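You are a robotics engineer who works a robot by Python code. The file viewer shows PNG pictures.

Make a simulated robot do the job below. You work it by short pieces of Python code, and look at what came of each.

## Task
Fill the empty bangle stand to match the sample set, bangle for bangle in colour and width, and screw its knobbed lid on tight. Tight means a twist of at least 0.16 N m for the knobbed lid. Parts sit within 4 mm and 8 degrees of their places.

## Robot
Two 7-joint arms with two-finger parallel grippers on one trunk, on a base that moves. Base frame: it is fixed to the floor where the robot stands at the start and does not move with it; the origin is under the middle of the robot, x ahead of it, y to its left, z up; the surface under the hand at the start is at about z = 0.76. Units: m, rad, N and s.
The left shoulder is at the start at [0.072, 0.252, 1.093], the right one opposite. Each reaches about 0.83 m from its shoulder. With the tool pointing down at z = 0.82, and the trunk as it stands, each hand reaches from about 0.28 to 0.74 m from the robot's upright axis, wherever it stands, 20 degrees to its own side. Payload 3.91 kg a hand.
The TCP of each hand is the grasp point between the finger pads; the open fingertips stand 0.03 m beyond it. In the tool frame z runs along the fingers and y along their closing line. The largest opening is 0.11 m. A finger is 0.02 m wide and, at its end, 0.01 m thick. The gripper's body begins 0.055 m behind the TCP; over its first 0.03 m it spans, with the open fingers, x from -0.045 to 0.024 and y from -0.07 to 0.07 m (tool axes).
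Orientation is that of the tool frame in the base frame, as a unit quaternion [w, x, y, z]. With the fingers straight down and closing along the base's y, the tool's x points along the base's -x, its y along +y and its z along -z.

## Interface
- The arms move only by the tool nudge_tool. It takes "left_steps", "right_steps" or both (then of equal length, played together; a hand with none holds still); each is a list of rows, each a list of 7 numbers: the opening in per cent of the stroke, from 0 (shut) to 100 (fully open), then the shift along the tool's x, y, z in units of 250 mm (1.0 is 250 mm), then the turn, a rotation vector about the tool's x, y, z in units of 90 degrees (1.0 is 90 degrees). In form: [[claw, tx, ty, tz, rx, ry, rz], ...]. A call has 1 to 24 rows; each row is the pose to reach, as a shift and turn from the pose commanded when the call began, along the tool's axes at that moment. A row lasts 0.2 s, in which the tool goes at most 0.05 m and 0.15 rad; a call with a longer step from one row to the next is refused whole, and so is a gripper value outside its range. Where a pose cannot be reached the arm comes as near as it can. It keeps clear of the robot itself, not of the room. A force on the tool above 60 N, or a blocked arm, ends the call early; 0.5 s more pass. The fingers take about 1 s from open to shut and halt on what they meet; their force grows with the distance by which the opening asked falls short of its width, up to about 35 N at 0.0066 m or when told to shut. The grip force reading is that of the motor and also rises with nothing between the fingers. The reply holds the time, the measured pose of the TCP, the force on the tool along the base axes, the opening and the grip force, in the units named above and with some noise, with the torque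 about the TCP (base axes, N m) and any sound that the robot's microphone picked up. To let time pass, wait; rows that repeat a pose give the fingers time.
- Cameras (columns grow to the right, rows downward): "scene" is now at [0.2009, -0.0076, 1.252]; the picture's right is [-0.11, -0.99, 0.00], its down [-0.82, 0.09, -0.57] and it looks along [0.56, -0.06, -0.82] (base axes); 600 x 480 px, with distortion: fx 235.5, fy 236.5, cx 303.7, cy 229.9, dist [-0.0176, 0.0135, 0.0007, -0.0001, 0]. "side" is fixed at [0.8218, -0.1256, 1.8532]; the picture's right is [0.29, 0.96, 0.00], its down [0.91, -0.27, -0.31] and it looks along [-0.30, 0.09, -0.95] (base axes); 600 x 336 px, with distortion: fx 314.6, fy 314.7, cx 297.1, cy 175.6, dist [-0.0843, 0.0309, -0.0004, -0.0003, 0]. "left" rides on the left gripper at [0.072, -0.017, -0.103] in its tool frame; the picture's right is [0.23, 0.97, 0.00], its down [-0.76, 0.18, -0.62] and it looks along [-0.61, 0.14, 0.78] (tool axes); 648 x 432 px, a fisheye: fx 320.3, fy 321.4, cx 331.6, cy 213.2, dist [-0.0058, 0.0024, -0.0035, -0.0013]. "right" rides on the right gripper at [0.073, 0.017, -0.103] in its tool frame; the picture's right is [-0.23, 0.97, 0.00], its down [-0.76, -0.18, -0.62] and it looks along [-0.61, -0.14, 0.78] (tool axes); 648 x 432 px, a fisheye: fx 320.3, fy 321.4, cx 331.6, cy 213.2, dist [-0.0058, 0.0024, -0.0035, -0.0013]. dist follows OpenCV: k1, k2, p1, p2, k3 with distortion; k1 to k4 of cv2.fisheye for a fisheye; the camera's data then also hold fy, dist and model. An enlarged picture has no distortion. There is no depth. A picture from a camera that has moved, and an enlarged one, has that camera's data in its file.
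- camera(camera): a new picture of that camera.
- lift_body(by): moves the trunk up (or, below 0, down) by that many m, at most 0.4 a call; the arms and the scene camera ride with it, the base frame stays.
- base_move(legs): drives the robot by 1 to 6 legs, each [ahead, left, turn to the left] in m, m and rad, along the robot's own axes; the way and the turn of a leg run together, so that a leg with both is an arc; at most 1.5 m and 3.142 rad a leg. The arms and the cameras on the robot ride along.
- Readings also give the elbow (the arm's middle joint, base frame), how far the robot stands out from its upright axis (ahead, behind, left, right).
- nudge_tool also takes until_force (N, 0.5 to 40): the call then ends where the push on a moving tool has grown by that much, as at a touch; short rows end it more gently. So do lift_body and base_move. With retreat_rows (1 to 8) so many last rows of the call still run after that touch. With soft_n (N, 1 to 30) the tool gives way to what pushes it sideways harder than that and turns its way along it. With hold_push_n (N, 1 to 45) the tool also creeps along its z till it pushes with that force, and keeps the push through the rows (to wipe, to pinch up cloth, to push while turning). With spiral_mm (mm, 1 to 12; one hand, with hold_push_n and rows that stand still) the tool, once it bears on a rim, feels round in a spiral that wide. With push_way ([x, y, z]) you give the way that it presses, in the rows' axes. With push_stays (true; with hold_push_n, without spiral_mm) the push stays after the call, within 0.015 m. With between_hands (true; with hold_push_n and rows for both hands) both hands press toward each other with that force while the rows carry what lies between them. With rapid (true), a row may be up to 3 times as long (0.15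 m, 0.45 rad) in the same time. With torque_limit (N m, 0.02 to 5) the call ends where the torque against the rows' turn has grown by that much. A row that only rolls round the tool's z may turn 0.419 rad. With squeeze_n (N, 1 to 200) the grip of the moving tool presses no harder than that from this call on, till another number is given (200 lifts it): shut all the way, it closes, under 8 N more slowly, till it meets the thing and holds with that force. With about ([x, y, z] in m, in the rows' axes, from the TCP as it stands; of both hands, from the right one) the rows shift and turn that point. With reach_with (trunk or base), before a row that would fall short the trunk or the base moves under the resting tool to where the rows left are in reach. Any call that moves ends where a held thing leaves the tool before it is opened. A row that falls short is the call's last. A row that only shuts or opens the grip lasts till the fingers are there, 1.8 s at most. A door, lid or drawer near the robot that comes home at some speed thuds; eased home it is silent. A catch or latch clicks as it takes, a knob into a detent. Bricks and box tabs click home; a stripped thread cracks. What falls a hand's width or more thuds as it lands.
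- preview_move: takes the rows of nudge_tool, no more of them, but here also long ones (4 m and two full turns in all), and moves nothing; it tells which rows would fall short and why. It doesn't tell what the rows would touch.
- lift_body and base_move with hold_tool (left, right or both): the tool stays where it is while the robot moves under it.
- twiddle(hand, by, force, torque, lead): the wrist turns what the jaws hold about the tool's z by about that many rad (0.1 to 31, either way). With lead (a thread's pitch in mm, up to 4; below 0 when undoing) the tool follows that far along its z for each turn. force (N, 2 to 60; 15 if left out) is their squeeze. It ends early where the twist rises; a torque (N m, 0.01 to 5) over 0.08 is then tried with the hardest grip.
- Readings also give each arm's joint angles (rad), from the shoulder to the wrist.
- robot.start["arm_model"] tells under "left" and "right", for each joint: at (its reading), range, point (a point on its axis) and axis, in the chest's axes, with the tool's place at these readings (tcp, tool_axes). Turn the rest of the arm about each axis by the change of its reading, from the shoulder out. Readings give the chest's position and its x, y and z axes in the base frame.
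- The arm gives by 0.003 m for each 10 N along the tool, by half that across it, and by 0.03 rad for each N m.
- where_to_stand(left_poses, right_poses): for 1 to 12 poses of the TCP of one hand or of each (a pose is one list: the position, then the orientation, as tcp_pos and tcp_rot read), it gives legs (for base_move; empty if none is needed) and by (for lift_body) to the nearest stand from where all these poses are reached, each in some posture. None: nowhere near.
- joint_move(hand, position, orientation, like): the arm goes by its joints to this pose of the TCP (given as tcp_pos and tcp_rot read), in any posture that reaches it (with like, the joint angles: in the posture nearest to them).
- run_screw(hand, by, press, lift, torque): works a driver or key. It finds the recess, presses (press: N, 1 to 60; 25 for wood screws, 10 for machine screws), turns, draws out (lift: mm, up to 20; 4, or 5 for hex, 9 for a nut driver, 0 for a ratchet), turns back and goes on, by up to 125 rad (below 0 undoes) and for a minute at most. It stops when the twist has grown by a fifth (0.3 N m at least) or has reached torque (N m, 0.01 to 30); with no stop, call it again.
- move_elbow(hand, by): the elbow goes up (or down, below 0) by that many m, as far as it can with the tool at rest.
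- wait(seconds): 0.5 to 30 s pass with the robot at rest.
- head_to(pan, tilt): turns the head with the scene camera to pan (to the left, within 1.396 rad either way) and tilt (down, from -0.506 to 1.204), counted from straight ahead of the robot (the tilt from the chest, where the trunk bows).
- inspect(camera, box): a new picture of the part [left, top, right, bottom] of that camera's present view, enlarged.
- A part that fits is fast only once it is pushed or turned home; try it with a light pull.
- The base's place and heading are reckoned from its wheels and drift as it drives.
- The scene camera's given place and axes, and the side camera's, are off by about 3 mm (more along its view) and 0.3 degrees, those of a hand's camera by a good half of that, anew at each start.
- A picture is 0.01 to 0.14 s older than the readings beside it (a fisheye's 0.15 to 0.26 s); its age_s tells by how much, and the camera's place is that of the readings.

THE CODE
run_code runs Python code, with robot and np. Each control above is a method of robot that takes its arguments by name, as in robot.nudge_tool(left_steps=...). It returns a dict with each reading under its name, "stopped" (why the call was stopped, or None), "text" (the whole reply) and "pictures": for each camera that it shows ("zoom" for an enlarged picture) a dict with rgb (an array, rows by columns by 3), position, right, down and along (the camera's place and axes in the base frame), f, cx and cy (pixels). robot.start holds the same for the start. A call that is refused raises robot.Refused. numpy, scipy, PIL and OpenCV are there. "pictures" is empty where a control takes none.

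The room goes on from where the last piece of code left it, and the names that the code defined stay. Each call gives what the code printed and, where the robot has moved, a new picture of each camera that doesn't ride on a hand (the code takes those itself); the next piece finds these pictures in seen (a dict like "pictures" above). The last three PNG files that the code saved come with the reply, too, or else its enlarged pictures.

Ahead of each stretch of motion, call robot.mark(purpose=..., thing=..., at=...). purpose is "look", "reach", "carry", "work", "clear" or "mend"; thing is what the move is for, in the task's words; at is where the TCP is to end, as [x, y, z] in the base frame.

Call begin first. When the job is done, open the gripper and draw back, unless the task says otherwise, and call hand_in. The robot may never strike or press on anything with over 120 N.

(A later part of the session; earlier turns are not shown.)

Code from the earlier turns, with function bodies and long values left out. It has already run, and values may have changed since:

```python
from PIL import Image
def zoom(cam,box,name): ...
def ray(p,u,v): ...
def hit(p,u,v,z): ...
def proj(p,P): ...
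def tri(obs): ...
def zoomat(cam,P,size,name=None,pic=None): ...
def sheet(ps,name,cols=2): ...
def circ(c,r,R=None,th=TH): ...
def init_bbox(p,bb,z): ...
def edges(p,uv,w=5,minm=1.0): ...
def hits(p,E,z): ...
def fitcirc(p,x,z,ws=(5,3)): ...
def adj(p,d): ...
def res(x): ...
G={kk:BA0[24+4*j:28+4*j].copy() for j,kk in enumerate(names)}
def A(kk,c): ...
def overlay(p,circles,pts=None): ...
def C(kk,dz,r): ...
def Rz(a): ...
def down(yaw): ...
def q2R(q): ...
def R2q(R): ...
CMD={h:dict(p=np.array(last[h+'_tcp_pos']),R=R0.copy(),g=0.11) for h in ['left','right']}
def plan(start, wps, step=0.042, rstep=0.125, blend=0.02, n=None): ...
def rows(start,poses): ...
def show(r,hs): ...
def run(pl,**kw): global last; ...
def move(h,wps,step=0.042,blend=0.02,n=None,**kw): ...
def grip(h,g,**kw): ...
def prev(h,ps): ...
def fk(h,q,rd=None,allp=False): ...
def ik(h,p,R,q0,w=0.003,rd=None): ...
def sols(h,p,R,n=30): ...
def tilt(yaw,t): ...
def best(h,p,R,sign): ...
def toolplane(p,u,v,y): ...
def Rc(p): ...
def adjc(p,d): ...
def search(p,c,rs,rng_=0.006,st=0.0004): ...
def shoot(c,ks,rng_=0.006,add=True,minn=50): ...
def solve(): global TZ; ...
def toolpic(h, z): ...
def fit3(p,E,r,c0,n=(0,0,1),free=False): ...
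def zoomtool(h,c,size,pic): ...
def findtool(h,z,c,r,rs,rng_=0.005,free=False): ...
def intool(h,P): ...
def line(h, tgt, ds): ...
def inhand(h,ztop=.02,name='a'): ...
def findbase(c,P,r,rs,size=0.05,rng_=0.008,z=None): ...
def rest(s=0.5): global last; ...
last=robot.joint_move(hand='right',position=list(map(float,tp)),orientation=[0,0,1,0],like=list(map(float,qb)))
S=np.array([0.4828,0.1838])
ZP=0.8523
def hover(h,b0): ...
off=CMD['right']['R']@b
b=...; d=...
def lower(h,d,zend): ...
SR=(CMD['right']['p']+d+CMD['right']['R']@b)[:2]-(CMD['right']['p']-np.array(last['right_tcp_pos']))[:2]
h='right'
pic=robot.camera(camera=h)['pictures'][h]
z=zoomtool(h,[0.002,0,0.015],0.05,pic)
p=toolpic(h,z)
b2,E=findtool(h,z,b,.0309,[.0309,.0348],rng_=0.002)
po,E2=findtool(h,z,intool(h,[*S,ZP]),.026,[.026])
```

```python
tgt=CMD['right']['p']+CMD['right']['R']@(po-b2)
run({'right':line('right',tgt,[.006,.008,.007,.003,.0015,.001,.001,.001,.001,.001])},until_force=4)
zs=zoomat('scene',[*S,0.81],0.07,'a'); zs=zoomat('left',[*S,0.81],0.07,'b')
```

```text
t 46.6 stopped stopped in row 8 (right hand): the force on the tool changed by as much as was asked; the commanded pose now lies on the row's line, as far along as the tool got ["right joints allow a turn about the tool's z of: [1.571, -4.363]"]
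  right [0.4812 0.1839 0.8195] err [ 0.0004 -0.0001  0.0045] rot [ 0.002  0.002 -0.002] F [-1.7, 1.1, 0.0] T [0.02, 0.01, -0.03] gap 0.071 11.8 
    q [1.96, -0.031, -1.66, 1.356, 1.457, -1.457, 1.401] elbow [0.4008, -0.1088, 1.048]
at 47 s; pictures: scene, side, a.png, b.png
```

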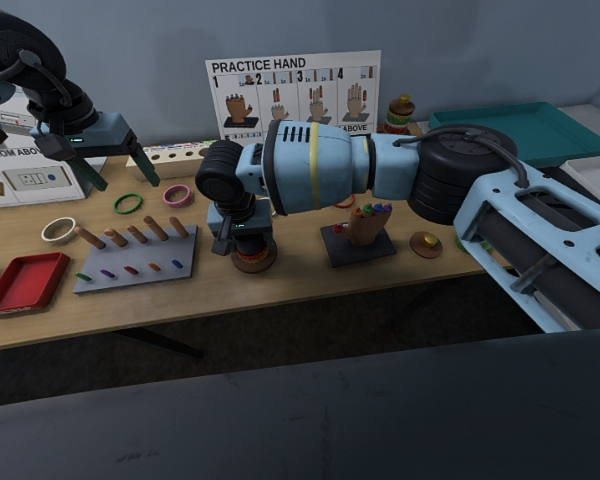

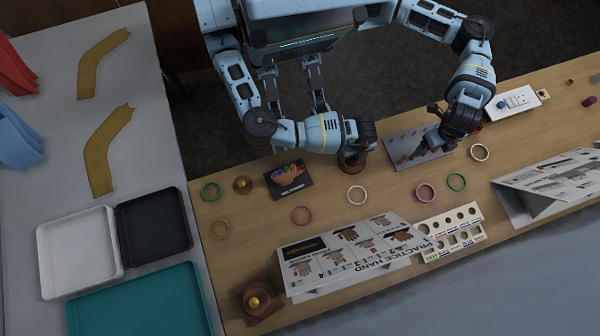

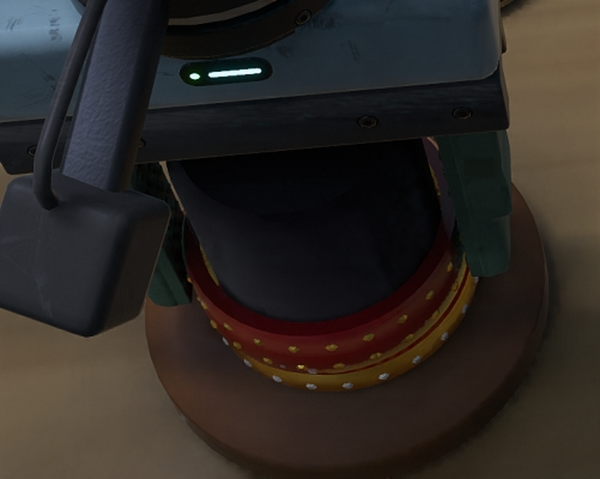

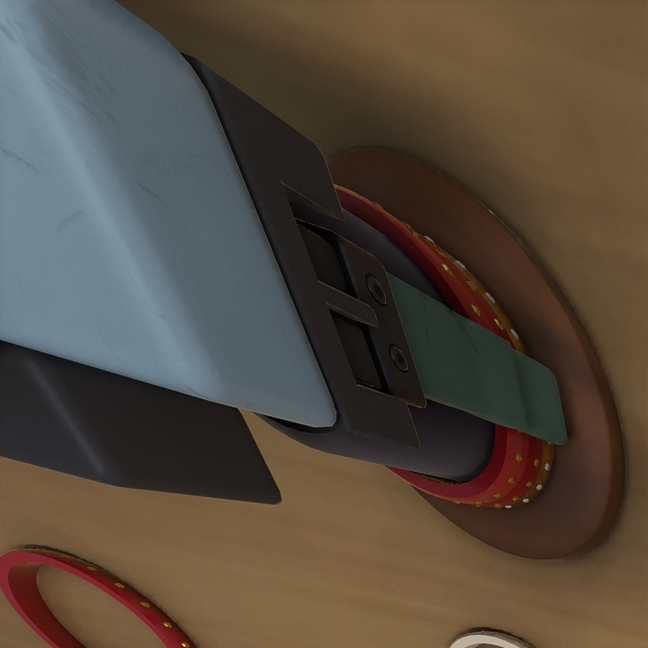

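```python
g=G['greenW']
robot.mark(purpose='clear',thing='wide red bangle',at=[g[0],g[1],0.84])
grip('right',0.092)
p=CMD['right']['p']
move('right',[([p[0],p[1],0.945],None,None),([p[0]-.005,0.05,0.975],None,None),([g[0]+.005,-0.24,0.97],None,None),([g[0],g[1],0.90],None,None),([g[0],g[1],0.84],None,None)],blend=0.018)
if not last['stopped']:
    g=G['white']
    robot.mark(purpose='reach',thing='narrow white bangle',at=[g[0],g[1],0.7905])
    move('left',[([g[0]-.003,g[1]+.02,0.925],None,None),([g[0]-.0015,g[1]-.0015,0.82],None,None)],step=0.038)
    rest()
    b=inhand('left',.05,'a')
zs=zoomat('scene',[*S,0.81],0.08,'b')
```

```text
t 47.2 stopped None ['left_mean force: [-0.12, -0.02, -0.05]', 'right_mean force: [-0.11, 0.23, 0.12]', "right joints allow a turn about the tool's z of: [1.571, -4.363]"]
  right [0.4812 0.1839 0.8195] err [0. 0. 0.] rot [ 0.002  0.002 -0.002] F [0.6, -0.6, -0.2] T [0.0, 0.0, 0.02] gap 0.0918 0.0 
    q [1.96, -0.031, -1.66, 1.356, 1.457, -1.457, 1.401] elbow [0.4008, -0.1088, 1.048]
t 51.6 stopped None ["right joints allow a turn about the tool's z of: [2.443, -3.491]"]
  right [ 0.4524 -0.3341  0.8391] err [ 0.0002  0.0009 -0.0009] rot [0.002 0.002 0.   ] F [0.5, 0.7, 0.8] T [0.0, -0.03, 0.0] gap 0.0918 0.1 
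    q [1.92, 1.333, -1.56, 1.88, 1.484, -1.429, 0.553] elbow [0.1733, -0.4683, 1.0737]
t 54.3 stopped None ["left joints allow a turn about the tool's z of: [0.698, -5.236]"]
  left [0.6123 0.158  0.8204] err [-0.0001  0.0018  0.0004] rot [-0.    -0.002 -0.002] F [-0.3, -0.1, 0.4] T [-0.03, 0.01, 0.02] gap 0.0902 0.1 
    q [1.963, 0.176, -1.606, 1.082, -1.662, 1.457, -2.232] elbow [0.4047, 0.3799, 1.046]
t 54.8 stopped None ['left_mean force: [-0.18, 0.0, 0.09]', 'right_mean force: [-0.17, -0.24, -0.18]']
  left [0.6123 0.158  0.8201] err [-0.0001  0.0018  0.0001] rot [-0.    -0.002 -0.002] F [0.2, -1.0, 0.4] T [-0.01, -0.02, 0.02] gap 0.0902 0.0 
    q [1.962, 0.176, -1.606, 1.082, -1.662, 1.457, -2.231] elbow [0.4047, 0.3799, 1.046]
  right [ 0.4523 -0.334   0.8395] err [ 0.0001  0.001  -0.0005] rot [ 0.002  0.002 -0.002] F [-1.1, 0.3, 0.4] T [0.01, 0.0, -0.01] gap 0.0918 0.0 
    q [1.92, 1.333, -1.559, 1.881, 1.485, -1.431, 0.553] elbow [0.1783, -0.4673, 1.077]
[0.0547, 0.1, 1.1036] [0.0004, 0.0994, -0.001]
   fit [-0.0004 -0.0009  0.0493] sd 0.04 119
   free [-0.0005 -0.0008  0.0493 -0.0016  0.0002]
at 55 s; pictures: scene, side, a.png, b.png
```

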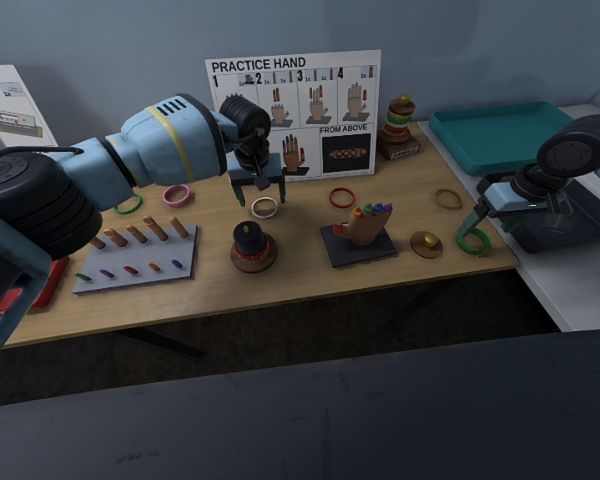

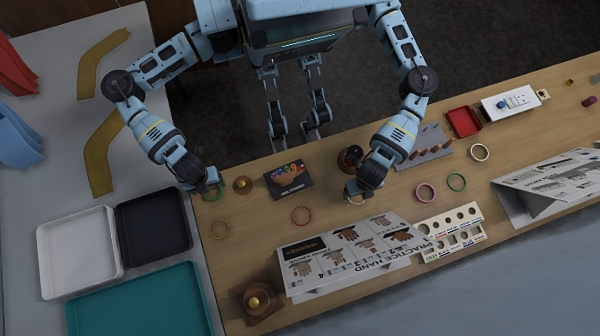

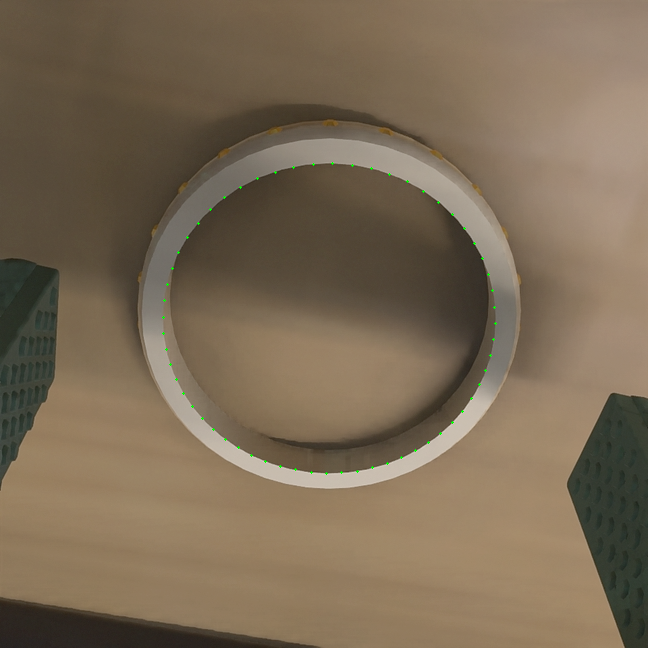

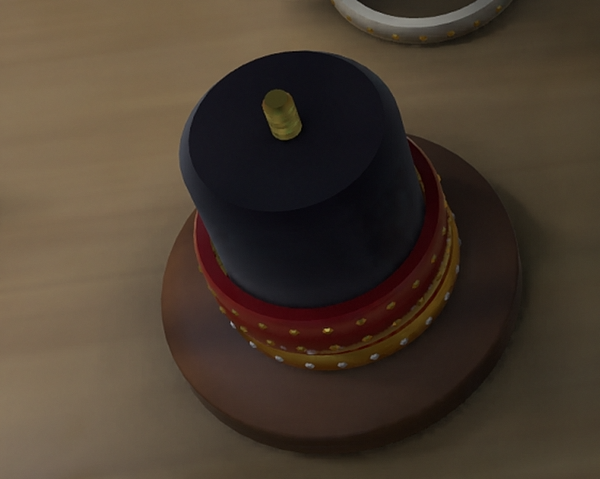

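```python
h='left'
tgt=CMD[h]['p']+CMD[h]['R']@(b-[0,0,.0199])
move(h,[(tgt,None,None)],step=0.013)
ok=abs(last[h+'_ft_force'][2])<5 and not last['stopped']
if ok:
    grip(h,0,squeeze_n=14); b=inhand(h,.02,'b')
    if b[2]<0.0208 and abs(b[0])<.003 and .068<last[h+'_finger_gap']<.073:
        p=CMD[h]['p']; off=CMD[h]['R']@b; e=np.array(last[h+'_tcp_pos'])-p
        T=np.array([0.4817,0.1826])-off[:2]-e[:2]
        robot.mark(purpose='carry',thing='narrow white bangle',at=[float(T[0]),float(T[1]),0.838])
        move(h,[([p[0]-.003,p[1],0.885],None,None),([p[0]-.05,p[1]+.01,0.922],None,None),([*T,0.908],None,None)],step=0.03,blend=0.015)
        if not last['stopped']:
            rest(); b,d=hover(h,b)
```

```text
t 55.8 stopped None ["left joints allow a turn about the tool's z of: [0.698, -5.236]"]
  left [0.6124 0.1548 0.791 ] err [-0.0005 -0.0005  0.0004] rot [-0.    -0.    -0.002] F [-0.2, -0.1, -0.2] T [0.02, 0.02, 0.0] gap 0.0902 0.1 
    q [1.918, 0.15, -1.623, 1.031, -1.684, 1.414, -2.25] elbow [0.3983, 0.3734, 1.0324]
t 57.5 stopped None ['left_mean force: [-0.18, 0.03, 0.1]', 'right_mean force: [0.04, 0.0, -0.17]', "left joints allow a turn about the tool's z of: [0.698, -5.236]"]
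  left [0.6125 0.1553 0.791 ] err [-0.0004 -0.      0.0004] rot [-0.    -0.002 -0.002] F [0.5, -1.2, -0.2] T [0.03, -0.01, 0.03] gap 0.0703 13.4 
    q [1.918, 0.152, -1.623, 1.033, -1.684, 1.414, -2.25] elbow [0.398, 0.3739, 1.0316]
   fit [ 0.0004 -0.0003  0.0204] sd 0.05 120
   free [ 0.0003 -0.0003  0.0204 -0.002  -0.0003]
t 60.0 stopped None ["left joints allow a turn about the tool's z of: [1.047, -4.712]"]
  left [0.4829 0.1835 0.9082] err [0.0005 0.0006 0.0002] rot [-0.    -0.002 -0.002] F [0.5, 1.1, -0.7] T [-0.01, -0.03, 0.0] gap 0.0703 13.9 
    q [2.073, 0.466, -1.527, 1.805, -1.583, 1.609, -1.805] elbow [0.3847, 0.4727, 1.085]
t 60.5 stopped None ['left_mean force: [0.23, 0.24, 0.4]', 'right_mean force: [-0.14, 0.34, -0.12]']
  left [0.4825 0.1834 0.9082] err [0.0001 0.0005 0.0002] rot [-0.    -0.002 -0.002] F [-0.3, 0.1, -0.3] T [0.02, 0.01, 0.01] gap 0.0703 13.5 
    q [2.073, 0.466, -1.527, 1.806, -1.585, 1.609, -1.805] elbow [0.3847, 0.4727, 1.085]
  right [ 0.4524 -0.334   0.8395] err [ 0.0002  0.001  -0.0005] rot [ 0.002  0.002 -0.002] F [-0.2, 0.0, -0.3] T [0.0, 0.04, 0.0] gap 0.0918 0.0 
    q [1.92, 1.333, -1.559, 1.881, 1.485, -1.431, 0.555] elbow [0.1785, -0.4664, 1.0769]
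[0.0548, 0.1, 1.1036] [0.0004, 0.0994, -0.001]
   fit [ 0.0004 -0.0003  0.0203] sd 0.04 120
   free [ 0.0004 -0.0003  0.0203  0.0012 -0.0005]
   post [-0.0003  0.0008  0.026 ] 0.00012347500692711609 96
hand cam: post - bangle (base) [ 0.0006  0.001  -0.0354] post at [0.4827 0.1837 0.8523]
scene at z 0.8877 [0.4836 0.1831 0.0309] free z [0.4833 0.1831 0.8881] sd 0.08 105 cam [0.2014 0.0924 1.2523]
scene at z 0.8523 [0.4841 0.1842 0.026 ] free z [0.4829 0.1838 0.8539] sd 0.06 100 cam [0.2014 0.0924 1.2523]
scene: post - bangle [ 0.0005  0.001  -0.0354]
a 648 648
at 60 s; pictures: scene, side, b.png, a.png
```

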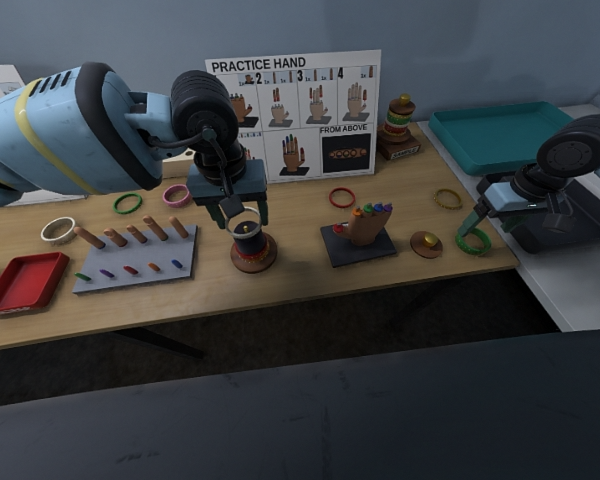

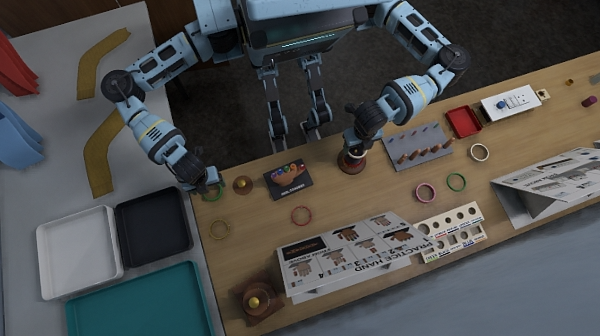

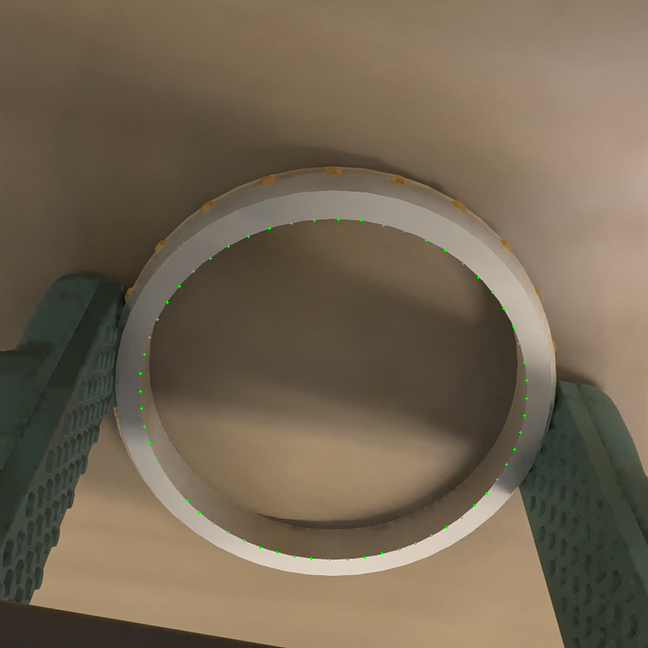

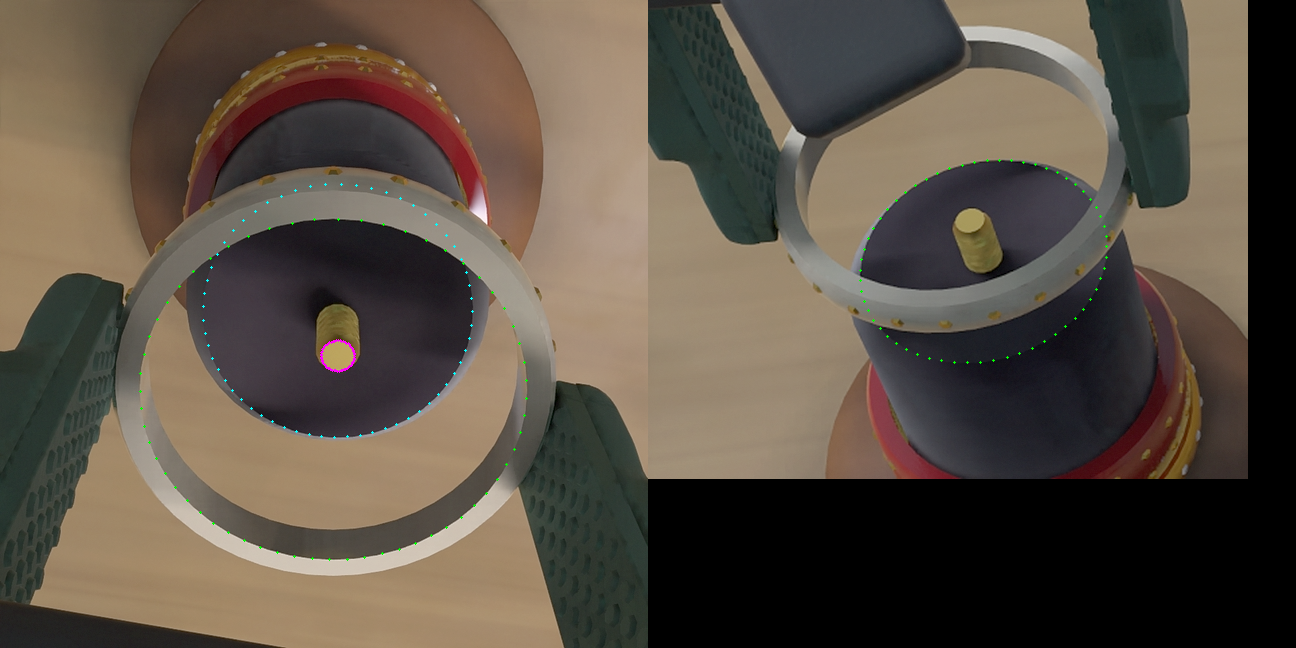

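```python
def lower(h,d,ztouch):
    tgt=CMD[h]['p']+[d[0],d[1],0]; tot=CMD[h]['p'][2]-(ztouch-0.004)
    tail=[.003,.0015,.001,.001,.001,.001,.001]; head=[.005,.007]; mid=tot-sum(tail)-sum(head); n=int(np.ceil(mid/.01))
    run({h:line(h,tgt,head+[mid/n]*n+tail)},until_force=4)
    return abs(last[h+'_tcp_pos'][2]-ztouch)<0.003
if lower('left',d,0.8378):
    PARK=np.array([0.46,0.40,0.97])
    robot.mark(purpose='clear',thing='narrow white bangle',at=list(PARK))
    grip('left',0.084); p=CMD['left']['p']
    move('left',[([p[0],p[1],0.935],None,None),(PARK,None,None)],blend=0.014)
    b=inhand('right',.06,'a')
zs=zoomat('scene',[*S,0.81],0.08,'b')
```

```text
t 64.6 stopped stopped in row 13 (left hand): the force on the tool changed by as much as was asked; the commanded pose now lies on the row's line, as far along as the tool got ["left joints allow a turn about the tool's z of: [1.047, -4.887]"]
  left [0.4844 0.1847 0.8374] err [0.0013 0.0007 0.0036] rot [-0.    -0.002 -0.002] F [-0.1, -0.5, 0.7] T [-0.03, 0.01, 0.01] gap 0.0703 13.8 
    q [1.974, 0.464, -1.614, 1.782, -1.7, 1.497, -1.82] elbow [0.382, 0.4725, 1.054]
t 65.2 stopped None ['left_mean force: [-0.15, 0.18, 0.25]', 'right_mean force: [0.26, 0.11, -0.18]', "left joints allow a turn about the tool's z of: [1.047, -4.887]"]
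  left [0.4844 0.1848 0.8373] err [ 0.      0.0001 -0.0001] rot [-0.    -0.002 -0.002] F [-0.8, -0.4, -0.2] T [0.01, -0.01, -0.01] gap 0.0843 0.1 
    q [1.972, 0.464, -1.614, 1.782, -1.7, 1.497, -1.82] elbow [0.382, 0.4725, 1.054]
t 67.6 stopped None ["left joints allow a turn about the tool's z of: [0.698, -5.236]"]
  left [0.4579 0.3996 0.9713] err [-0.0021 -0.0004  0.0013] rot [-0.    -0.002 -0.002] F [0.2, -0.6, -0.1] T [-0.02, 0.01, -0.02] gap 0.0843 0.1 
    q [2.142, 1.066, -1.417, 2.011, -1.468, 1.735, -2.19] elbow [0.2577, 0.629, 1.106]
   fit [ 0.0002 -0.0006  0.0585] sd 0.04 120
   free [ 0.0002 -0.0006  0.0585  0.0012 -0.002 ]
at 68 s; pictures: scene, side, a.png, b.png
```

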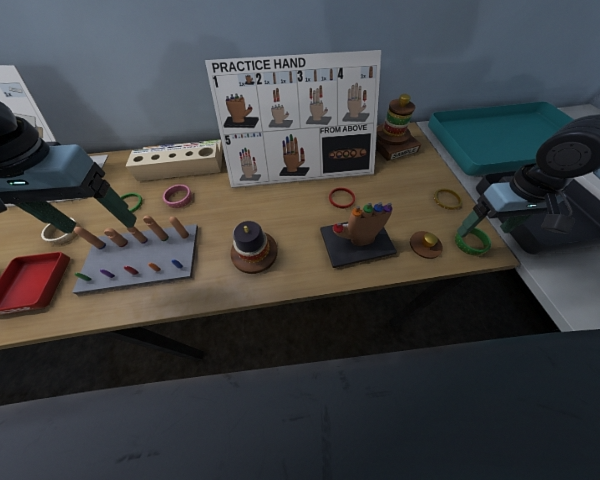

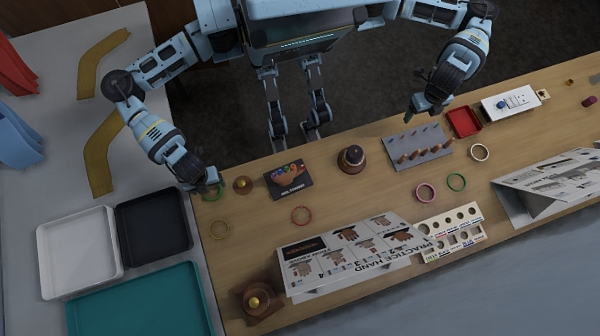

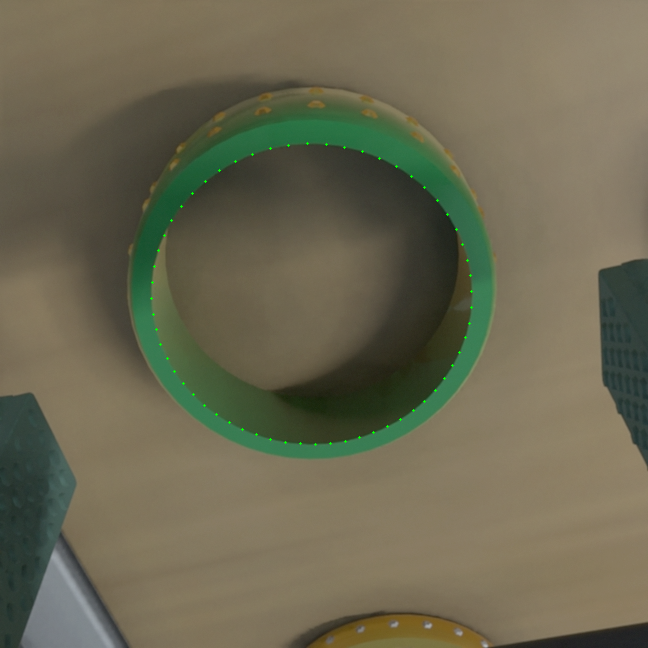

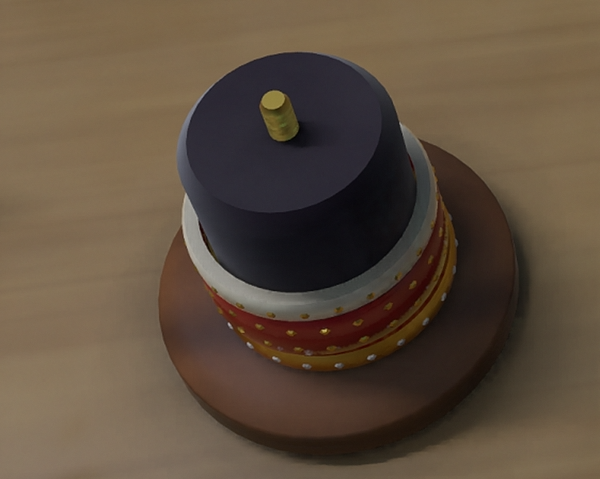

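```python
h='right'; SR=np.array([0.4826,0.1841])
tgt=CMD[h]['p']+CMD[h]['R']@(b-[0,0,.0117])
robot.mark(purpose='reach',thing='wide green bangle',at=list(map(float,tgt)))
move(h,[(tgt,None,None)],step=0.02)
if abs(last[h+'_ft_force'][2])<5 and not last['stopped']:
    grip(h,0,squeeze_n=14); b=inhand(h,.0117,'b')
    if b[2]<0.0135 and abs(b[0])<.003 and .068<last[h+'_finger_gap']<.073:
        p=CMD[h]['p']; off=CMD[h]['R']@b; e=np.array(last[h+'_tcp_pos'])-p
        T=SR-off[:2]-e[:2]
        robot.mark(purpose='carry',thing='wide green bangle',at=[float(T[0]),float(T[1]),0.849])
        pl=plan(CMD[h],[([p[0],p[1]+.005,0.88],None,None),([p[0]+.005,-0.22,0.97],None,None),([T[0]-.005,0.03,0.972],None,None),([T[0],T[1]-.02,0.925],None,None),([*T,0.909],None,None)],step=0.037,blend=0.018); print(len(pl))
        run({h:pl})
        if not last['stopped']:
            rest(); b,d=hover(h,b)
```

```text
t 68.8 stopped None ["right joints allow a turn about the tool's z of: [2.443, -3.491]"]
  right [ 0.4516 -0.3316  0.7921] err [-0.0004  0.004  -0.0011] rot [ 0.002  0.002 -0.002] F [0.4, 0.9, -0.1] T [-0.01, 0.01, -0.03] gap 0.0918 0.0 
    q [1.826, 1.306, -1.59, 1.843, 1.428, -1.321, 0.559] elbow [0.1859, -0.4664, 1.0622]
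t 70.4 stopped None ['left_mean force: [0.04, 0.09, -0.11]', 'right_mean force: [0.14, -0.09, -0.12]', "right joints allow a turn about the tool's z of: [2.443, -3.491]"]
  right [ 0.4516 -0.3315  0.7921] err [-0.0004  0.0041 -0.0011] rot [0.002 0.002 0.   ] F [-0.2, 0.3, 0.6] T [0.0, 0.0, -0.02] gap 0.0705 12.5 
    q [1.826, 1.306, -1.59, 1.843, 1.428, -1.321, 0.559] elbow [0.1859, -0.4664, 1.0622]
   fit [-0.0005  0.0004  0.0115] sd 0.05 120
   free [-0.0005  0.0004  0.0114  0.0013 -0.0047]
20
t 74.8 stopped None ["right joints allow a turn about the tool's z of: [1.571, -4.363]"]
  right [0.4838 0.1813 0.909 ] err [0.0013 0.0017 0.    ] rot [0.002 0.002 0.   ] F [0.8, 1.2, -0.3] T [0.02, 0.01, 0.0] gap 0.0705 12.4 
    q [2.079, -0.014, -1.532, 1.396, 1.548, -1.604, 1.41] elbow [0.4051, -0.1149, 1.0904]
t 75.3 stopped None ['left_mean force: [0.37, -0.05, 0.2]', 'right_mean force: [0.43, -0.24, -0.11]']
  left [0.4576 0.3992 0.9688] err [-0.0024 -0.0008 -0.0012] rot [-0.    -0.002 -0.002] F [-0.3, -0.7, 0.6] T [-0.02, 0.0, 0.01] gap 0.0843 0.0 
    q [2.164, 1.065, -1.445, 2.009, -1.463, 1.724, -2.19] elbow [0.258, 0.628, 1.1122]
  right [0.4837 0.1811 0.9091] err [0.0012 0.0015 0.0001] rot [0.002 0.002 0.   ] F [-0.1, 0.4, -0.4] T [-0.01, 0.01, -0.03] gap 0.0705 13.2 
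    q [2.079, -0.012, -1.532, 1.398, 1.548, -1.604, 1.41] elbow [0.4051, -0.1204, 1.0869]
[0.0547, 0.1, 1.1042] [0.0004, 0.0995, -0.001]
   fit [-0.0005  0.0004  0.0114] sd 0.05 119
   free [-0.0005  0.0004  0.0113  0.0036 -0.0042]
   post [0.0006 0.0031 0.0261] 0.00016488747616578284 92
hand cam: post - bangle (base) [-0.0011  0.0028 -0.0453] post at [0.4819 0.1828 0.8523]
scene at z 0.8976 [0.4851 0.1811 0.0309] free z [0.4848 0.181  0.898 ] sd 0.08 116 cam [0.2012 0.0924 1.2529]
scene at z 0.8523 [0.484  0.1842 0.026 ] free z [0.4827 0.1838 0.8542] sd 0.11 96 cam [0.2012 0.0924 1.2529]
scene: post - bangle [-0.0011  0.0031 -0.0453]
a 648 648
at 75 s; pictures: scene, side, b.png, a.png
```

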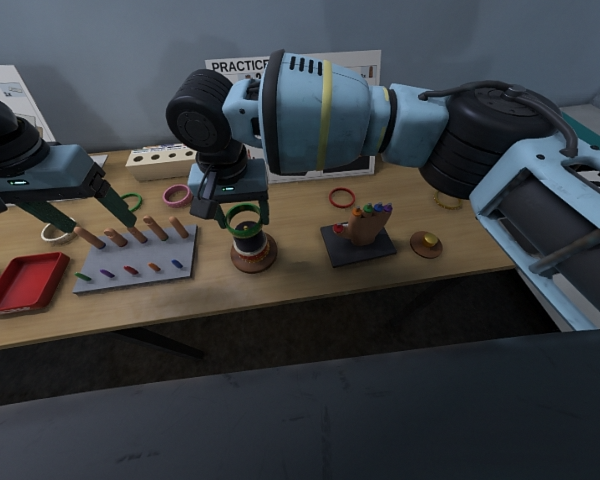

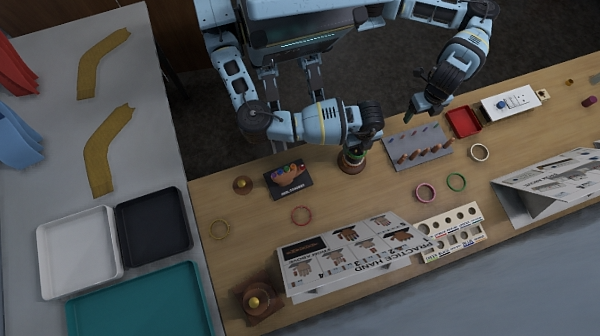

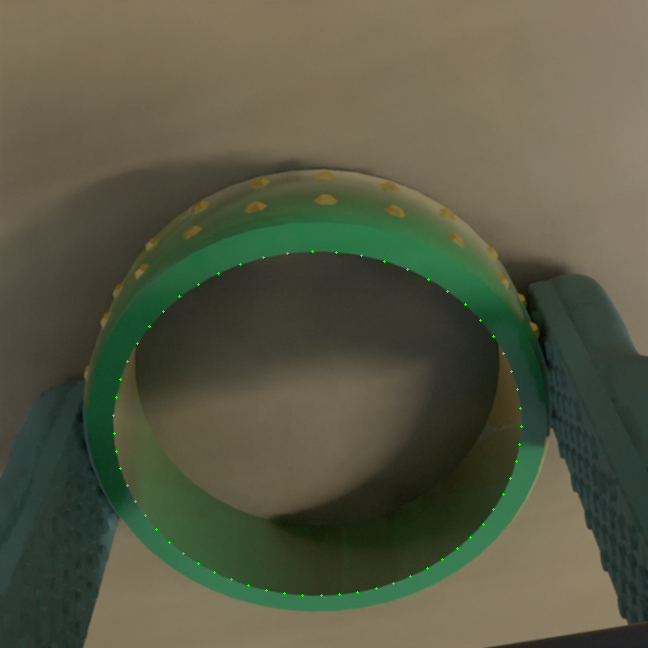

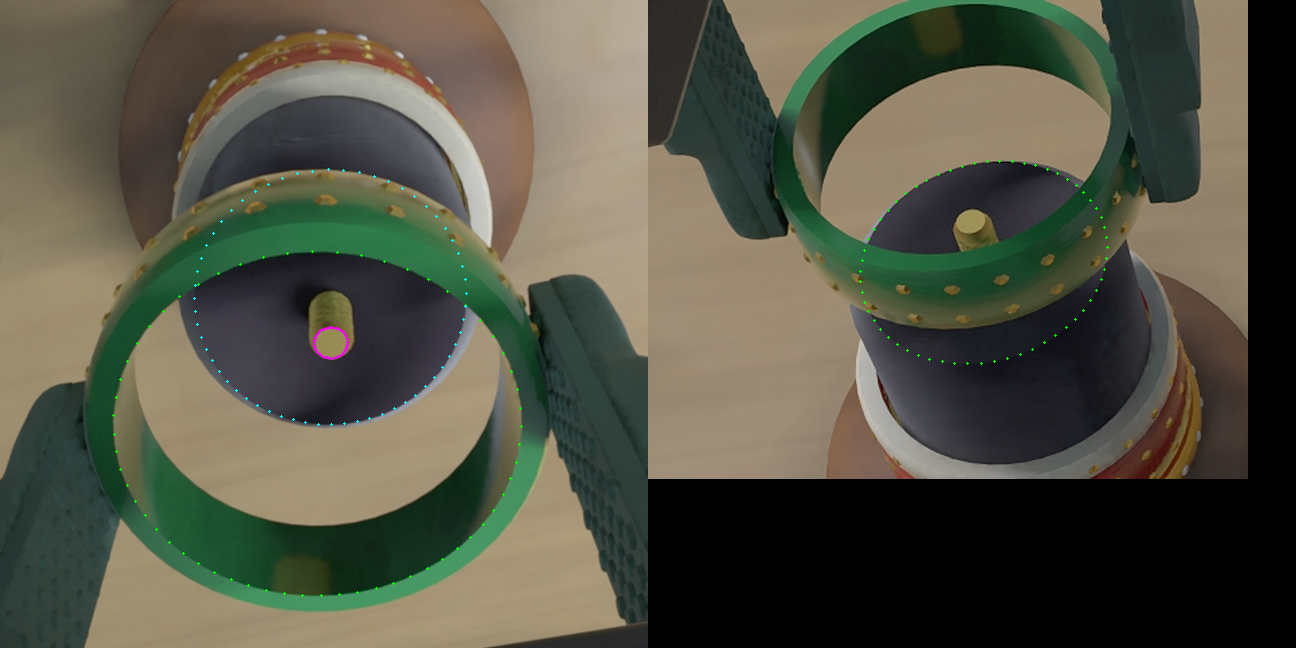

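```python
h='right'
if lower(h,[-.0011,.0026],0.8487):
    g=np.array([0.5900,-0.3410])
    robot.mark(purpose='clear',thing='wide green bangle',at=[float(CMD[h]['p'][0]),float(CMD[h]['p'][1]),0.93])
    grip(h,0.088); p=CMD[h]['p']
    robot.mark(purpose='reach',thing='second narrow gold bangle',at=[g[0],g[1],0.7905])
    move(h,[([p[0],p[1],0.935],None,None),([.58,-0.03,0.95],None,None),([g[0],g[1]+.03,0.90],None,None),([g[0],g[1],0.82],None,None)],blend=0.016)
    rest(); b=inhand(h,.05,'a')
zs=zoomat('scene',[*S,0.81],0.08,'b')
```

```text
t 79.6 stopped stopped in row 14 (right hand): the force on the tool changed by as much as was asked; the commanded pose now lies on the row's line, as far along as the tool got ["right joints allow a turn about the tool's z of: [1.571, -4.363]"]
  right [0.4828 0.1842 0.8485] err [0.0014 0.002  0.0038] rot [0.002 0.002 0.   ] F [-0.2, 0.1, 0.2] T [-0.01, -0.01, 0.02] gap 0.0705 12.9 
    q [1.993, -0.023, -1.607, 1.377, 1.477, -1.515, 1.405] elbow [0.4045, -0.1166, 1.0577]
t 80.1 stopped None ['left_mean force: [0.49, -0.48, 0.48]', 'right_mean force: [-0.01, -0.31, 0.03]', "right joints allow a turn about the tool's z of: [1.571, -4.363]"]
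  right [0.4828 0.1842 0.8485] err [0. 0. 0.] rot [0.002 0.002 0.   ] F [-0.8, 0.0, -0.1] T [0.01, -0.02, 0.02] gap 0.0885 0.0 
    q [1.993, -0.023, -1.607, 1.377, 1.477, -1.515, 1.405] elbow [0.4045, -0.1166, 1.0577]
t 84.3 stopped None ["right joints allow a turn about the tool's z of: [2.618, -3.142]"]
  right [ 0.591  -0.3428  0.8151] err [ 0.001  -0.0018 -0.0049] rot [0.002 0.002 0.   ] F [0.0, -0.2, -0.3] T [0.02, -0.01, 0.01] gap 0.0885 0.1 
    q [1.894, 0.932, -1.51, 1.222, 1.496, -1.433, 0.291] elbow [0.2893, -0.401, 1.0501]
t 84.8 stopped None ['left_mean force: [0.24, 0.28, -0.04]', 'right_mean force: [0.45, -0.18, 0.21]']
  left [0.4576 0.3992 0.9688] err [-0.0024 -0.0008 -0.0012] rot [-0.    -0.002 -0.002] F [-0.5, 0.0, -0.5] T [0.04, -0.01, -0.01] gap 0.0843 0.0 
    q [2.164, 1.065, -1.445, 2.009, -1.463, 1.724, -2.19] elbow [0.258, 0.628, 1.1122]
  right [ 0.5908 -0.3428  0.8152] err [ 0.0008 -0.0018 -0.0048] rot [0.002 0.002 0.   ] F [-0.5, 0.6, 0.9] T [0.0, -0.03, 0.0] gap 0.0885 0.0 
    q [1.894, 0.932, -1.51, 1.222, 1.494, -1.433, 0.293] elbow [0.2893, -0.401, 1.0501]
[0.0547, 0.0996, 1.1046] [0.0004, 0.0994, -0.001]
   fit [0.0024 0.0012 0.0515] sd 0.18 83
   free [ 0.0021  0.001   0.0524 -0.0248  0.0035]
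at 85 s; pictures: scene, side, a.png, b.png
```

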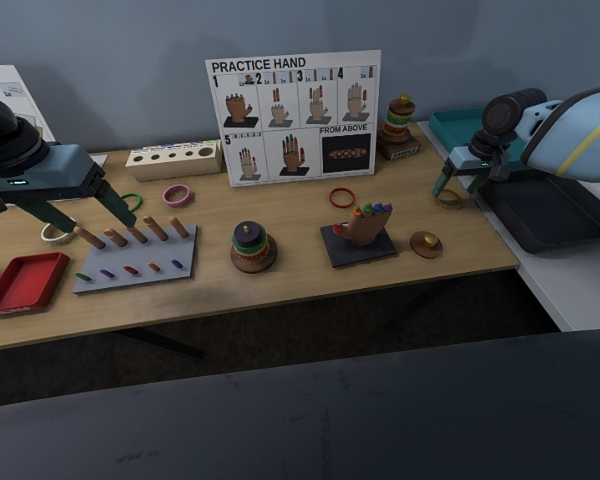

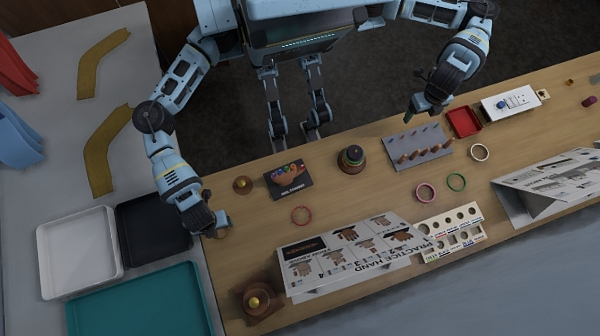

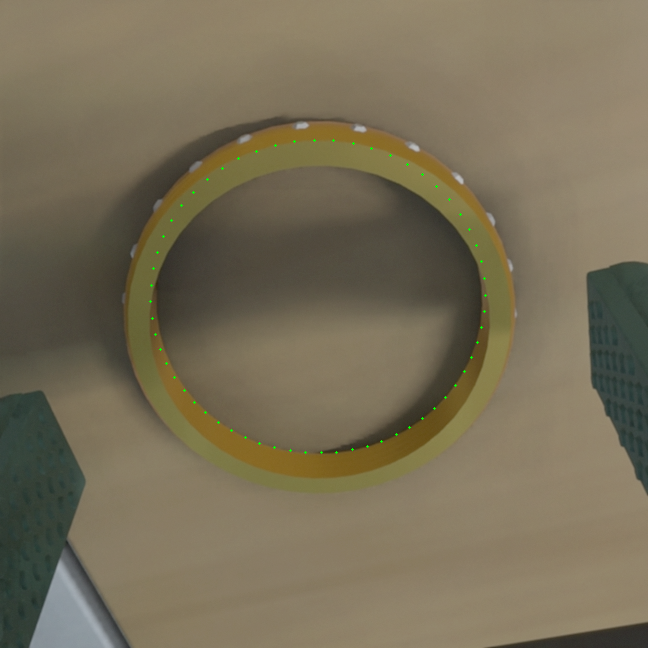

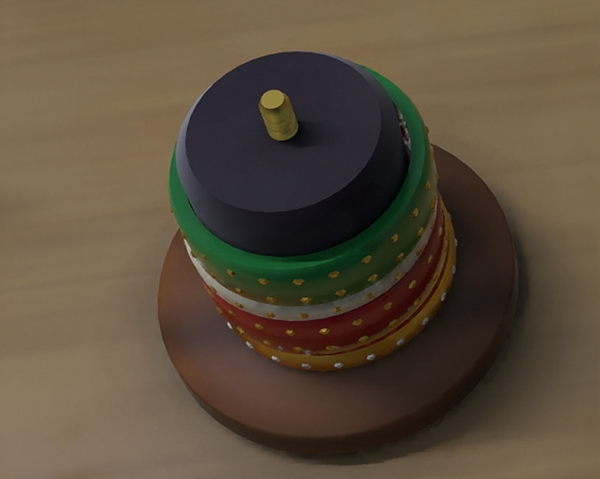

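```python
CMD[h]['p']=np.array(last[h+'_tcp_pos'])
pic=robot.camera(camera=h)['pictures'][h]; z=zoomtool(h,[0.002,0,0.025],0.05,pic)
b,E=findtool(h,z,[0.0005,0.0015,.045],.0309,[.0309,.0348],rng_=0.002); print(fit3(toolpic(h,z),E,.0309,b,free=True))
Image.fromarray(overlay(toolpic(h,z),[(b,.0309),(b+[0,0,.01],.0309)])).save('a.png')
```

```text
fit [-0.0001  0.0008  0.046 ] sd 0.06 120
[-0.0001  0.0009  0.0461 -0.0037 -0.0032]
at 85 s; pictures: a.png
```

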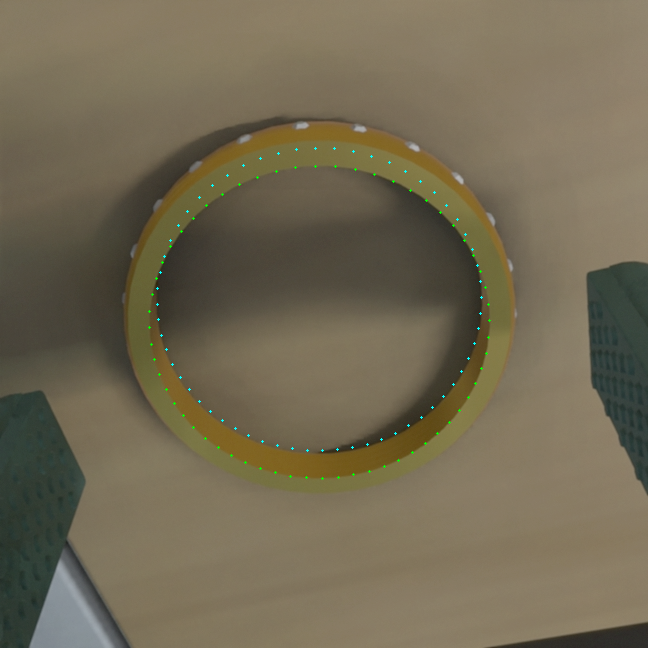

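```python
tgt=CMD[h]['p']+CMD[h]['R']@b
run({h:line(h,tgt,[.006,.008,.007,.003,.0015,.001,.001,.001,.001])},until_force=4)
if abs(last[h+'_tcp_pos'][2]-0.79)<0.002:
    grip(h,0,squeeze_n=14); b=inhand(h,.02,'b')
    if b[2]<0.0212 and abs(b[0])<.003 and .068<last[h+'_finger_gap']<.073:
        p=CMD[h]['p']; off=CMD[h]['R']@b
        T=SR-off[:2]
        robot.mark(purpose='carry',thing='second narrow gold bangle',at=[float(T[0]),float(T[1]),0.868])
        pl=plan(CMD[h],[([p[0],p[1]+.01,0.86],None,None),([.588,-.07,0.93],None,None),([S[0]+.02,S[1]-.07,.922],None,None),([*T,0.908],None,None)],step=0.034,blend=0.02); print(len(pl))
        run({h:pl})
        if not last['stopped']:
            rest(); CMD[h]['p']=np.array(last[h+'_tcp_pos']); b,d=hover(h,b)
```

```text
t 87.6 stopped stopped in row 9 (right hand): the force on the tool changed by as much as was asked; the commanded pose now lies on the row's line, as far along as the tool got ["right joints allow a turn about the tool's z of: [2.618, -3.142]"]
  right [ 0.5891 -0.3414  0.7902] err [-0.0018  0.0006  0.0045] rot [ 0.002  0.002 -0.002] F [0.2, -0.7, 0.0] T [0.0, 0.02, 0.0] gap 0.0885 0.0 
    q [1.868, 0.922, -1.546, 1.206, 1.499, -1.374, 0.29] elbow [0.2896, -0.399, 1.0423]
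t 88.8 stopped None ['left_mean force: [0.16, 0.05, 0.05]', 'right_mean force: [-0.11, 0.16, 0.23]', "right joints allow a turn about the tool's z of: [2.618, -3.142]"]
  right [ 0.5891 -0.3413  0.7902] err [0.     0.0001 0.    ] rot [ 0.002  0.002 -0.002] F [0.0, -0.8, 0.5] T [0.0, -0.02, -0.05] gap 0.0712 10.1 
    q [1.868, 0.922, -1.545, 1.206, 1.499, -1.374, 0.291] elbow [0.2896, -0.399, 1.0423]
   fit [-0.0019  0.0002  0.0202] sd 0.06 120
   free [-0.002   0.0002  0.0203 -0.0024 -0.0035]
21
t 93.4 stopped None ["right joints allow a turn about the tool's z of: [1.571, -4.363]"]
  right [0.48   0.1833 0.909 ] err [-0.0007 -0.0006  0.001 ] rot [ 0.002  0.002 -0.002] F [-0.5, 0.9, -0.4] T [-0.01, -0.01, 0.0] gap 0.0711 13.0 
    q [2.075, -0.017, -1.522, 1.403, 1.539, -1.614, 1.421] elbow [0.4028, -0.1147, 1.0851]
t 93.9 stopped None ['left_mean force: [0.01, -0.14, 0.14]', 'right_mean force: [0.3, -0.23, -0.45]']
  left [0.4576 0.3992 0.9688] err [-0.0024 -0.0008 -0.0012] rot [-0.    -0.002 -0.002] F [-0.7, 0.1, -0.2] T [-0.01, 0.02, -0.01] gap 0.0843 0.1 
    q [2.168, 1.065, -1.443, 2.009, -1.461, 1.726, -2.19] elbow [0.2602, 0.6291, 1.1071]
  right [0.48   0.1835 0.9088] err [-0.0007 -0.0004  0.0008] rot [ 0.002  0.002 -0.002] F [0.0, 0.1, 0.3] T [0.01, 0.0, 0.03] gap 0.0711 13.2 
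    q [2.075, -0.017, -1.522, 1.403, 1.539, -1.614, 1.421] elbow [0.4028, -0.1147, 1.0851]
[0.0549, 0.0996, 1.1037] [0.0004, 0.0995, -0.001]
   fit [-0.002   0.0003  0.0202] sd 0.06 120
   free [-0.002   0.0004  0.0202  0.0007 -0.0034]
   post [-0.0017  0.0011  0.0263] 0.00021817296483681562 93
hand cam: post - bangle (base) [-0.0003  0.0008 -0.0363] post at [0.4817 0.1846 0.8523]
scene at z 0.8886 [0.484  0.1833 0.031 ] free z [0.4834 0.1831 0.8893] sd 0.05 119 cam [0.2016 0.0924 1.2517]
scene at z 0.8523 [0.4841 0.1842 0.026 ] free z [0.4831 0.1839 0.8537] sd 0.07 99 cam [0.2016 0.0924 1.2517]
scene: post - bangle [ 0.0001  0.0009 -0.0363]
a 648 648
at 94 s; pictures: scene, side, b.png, a.png
```

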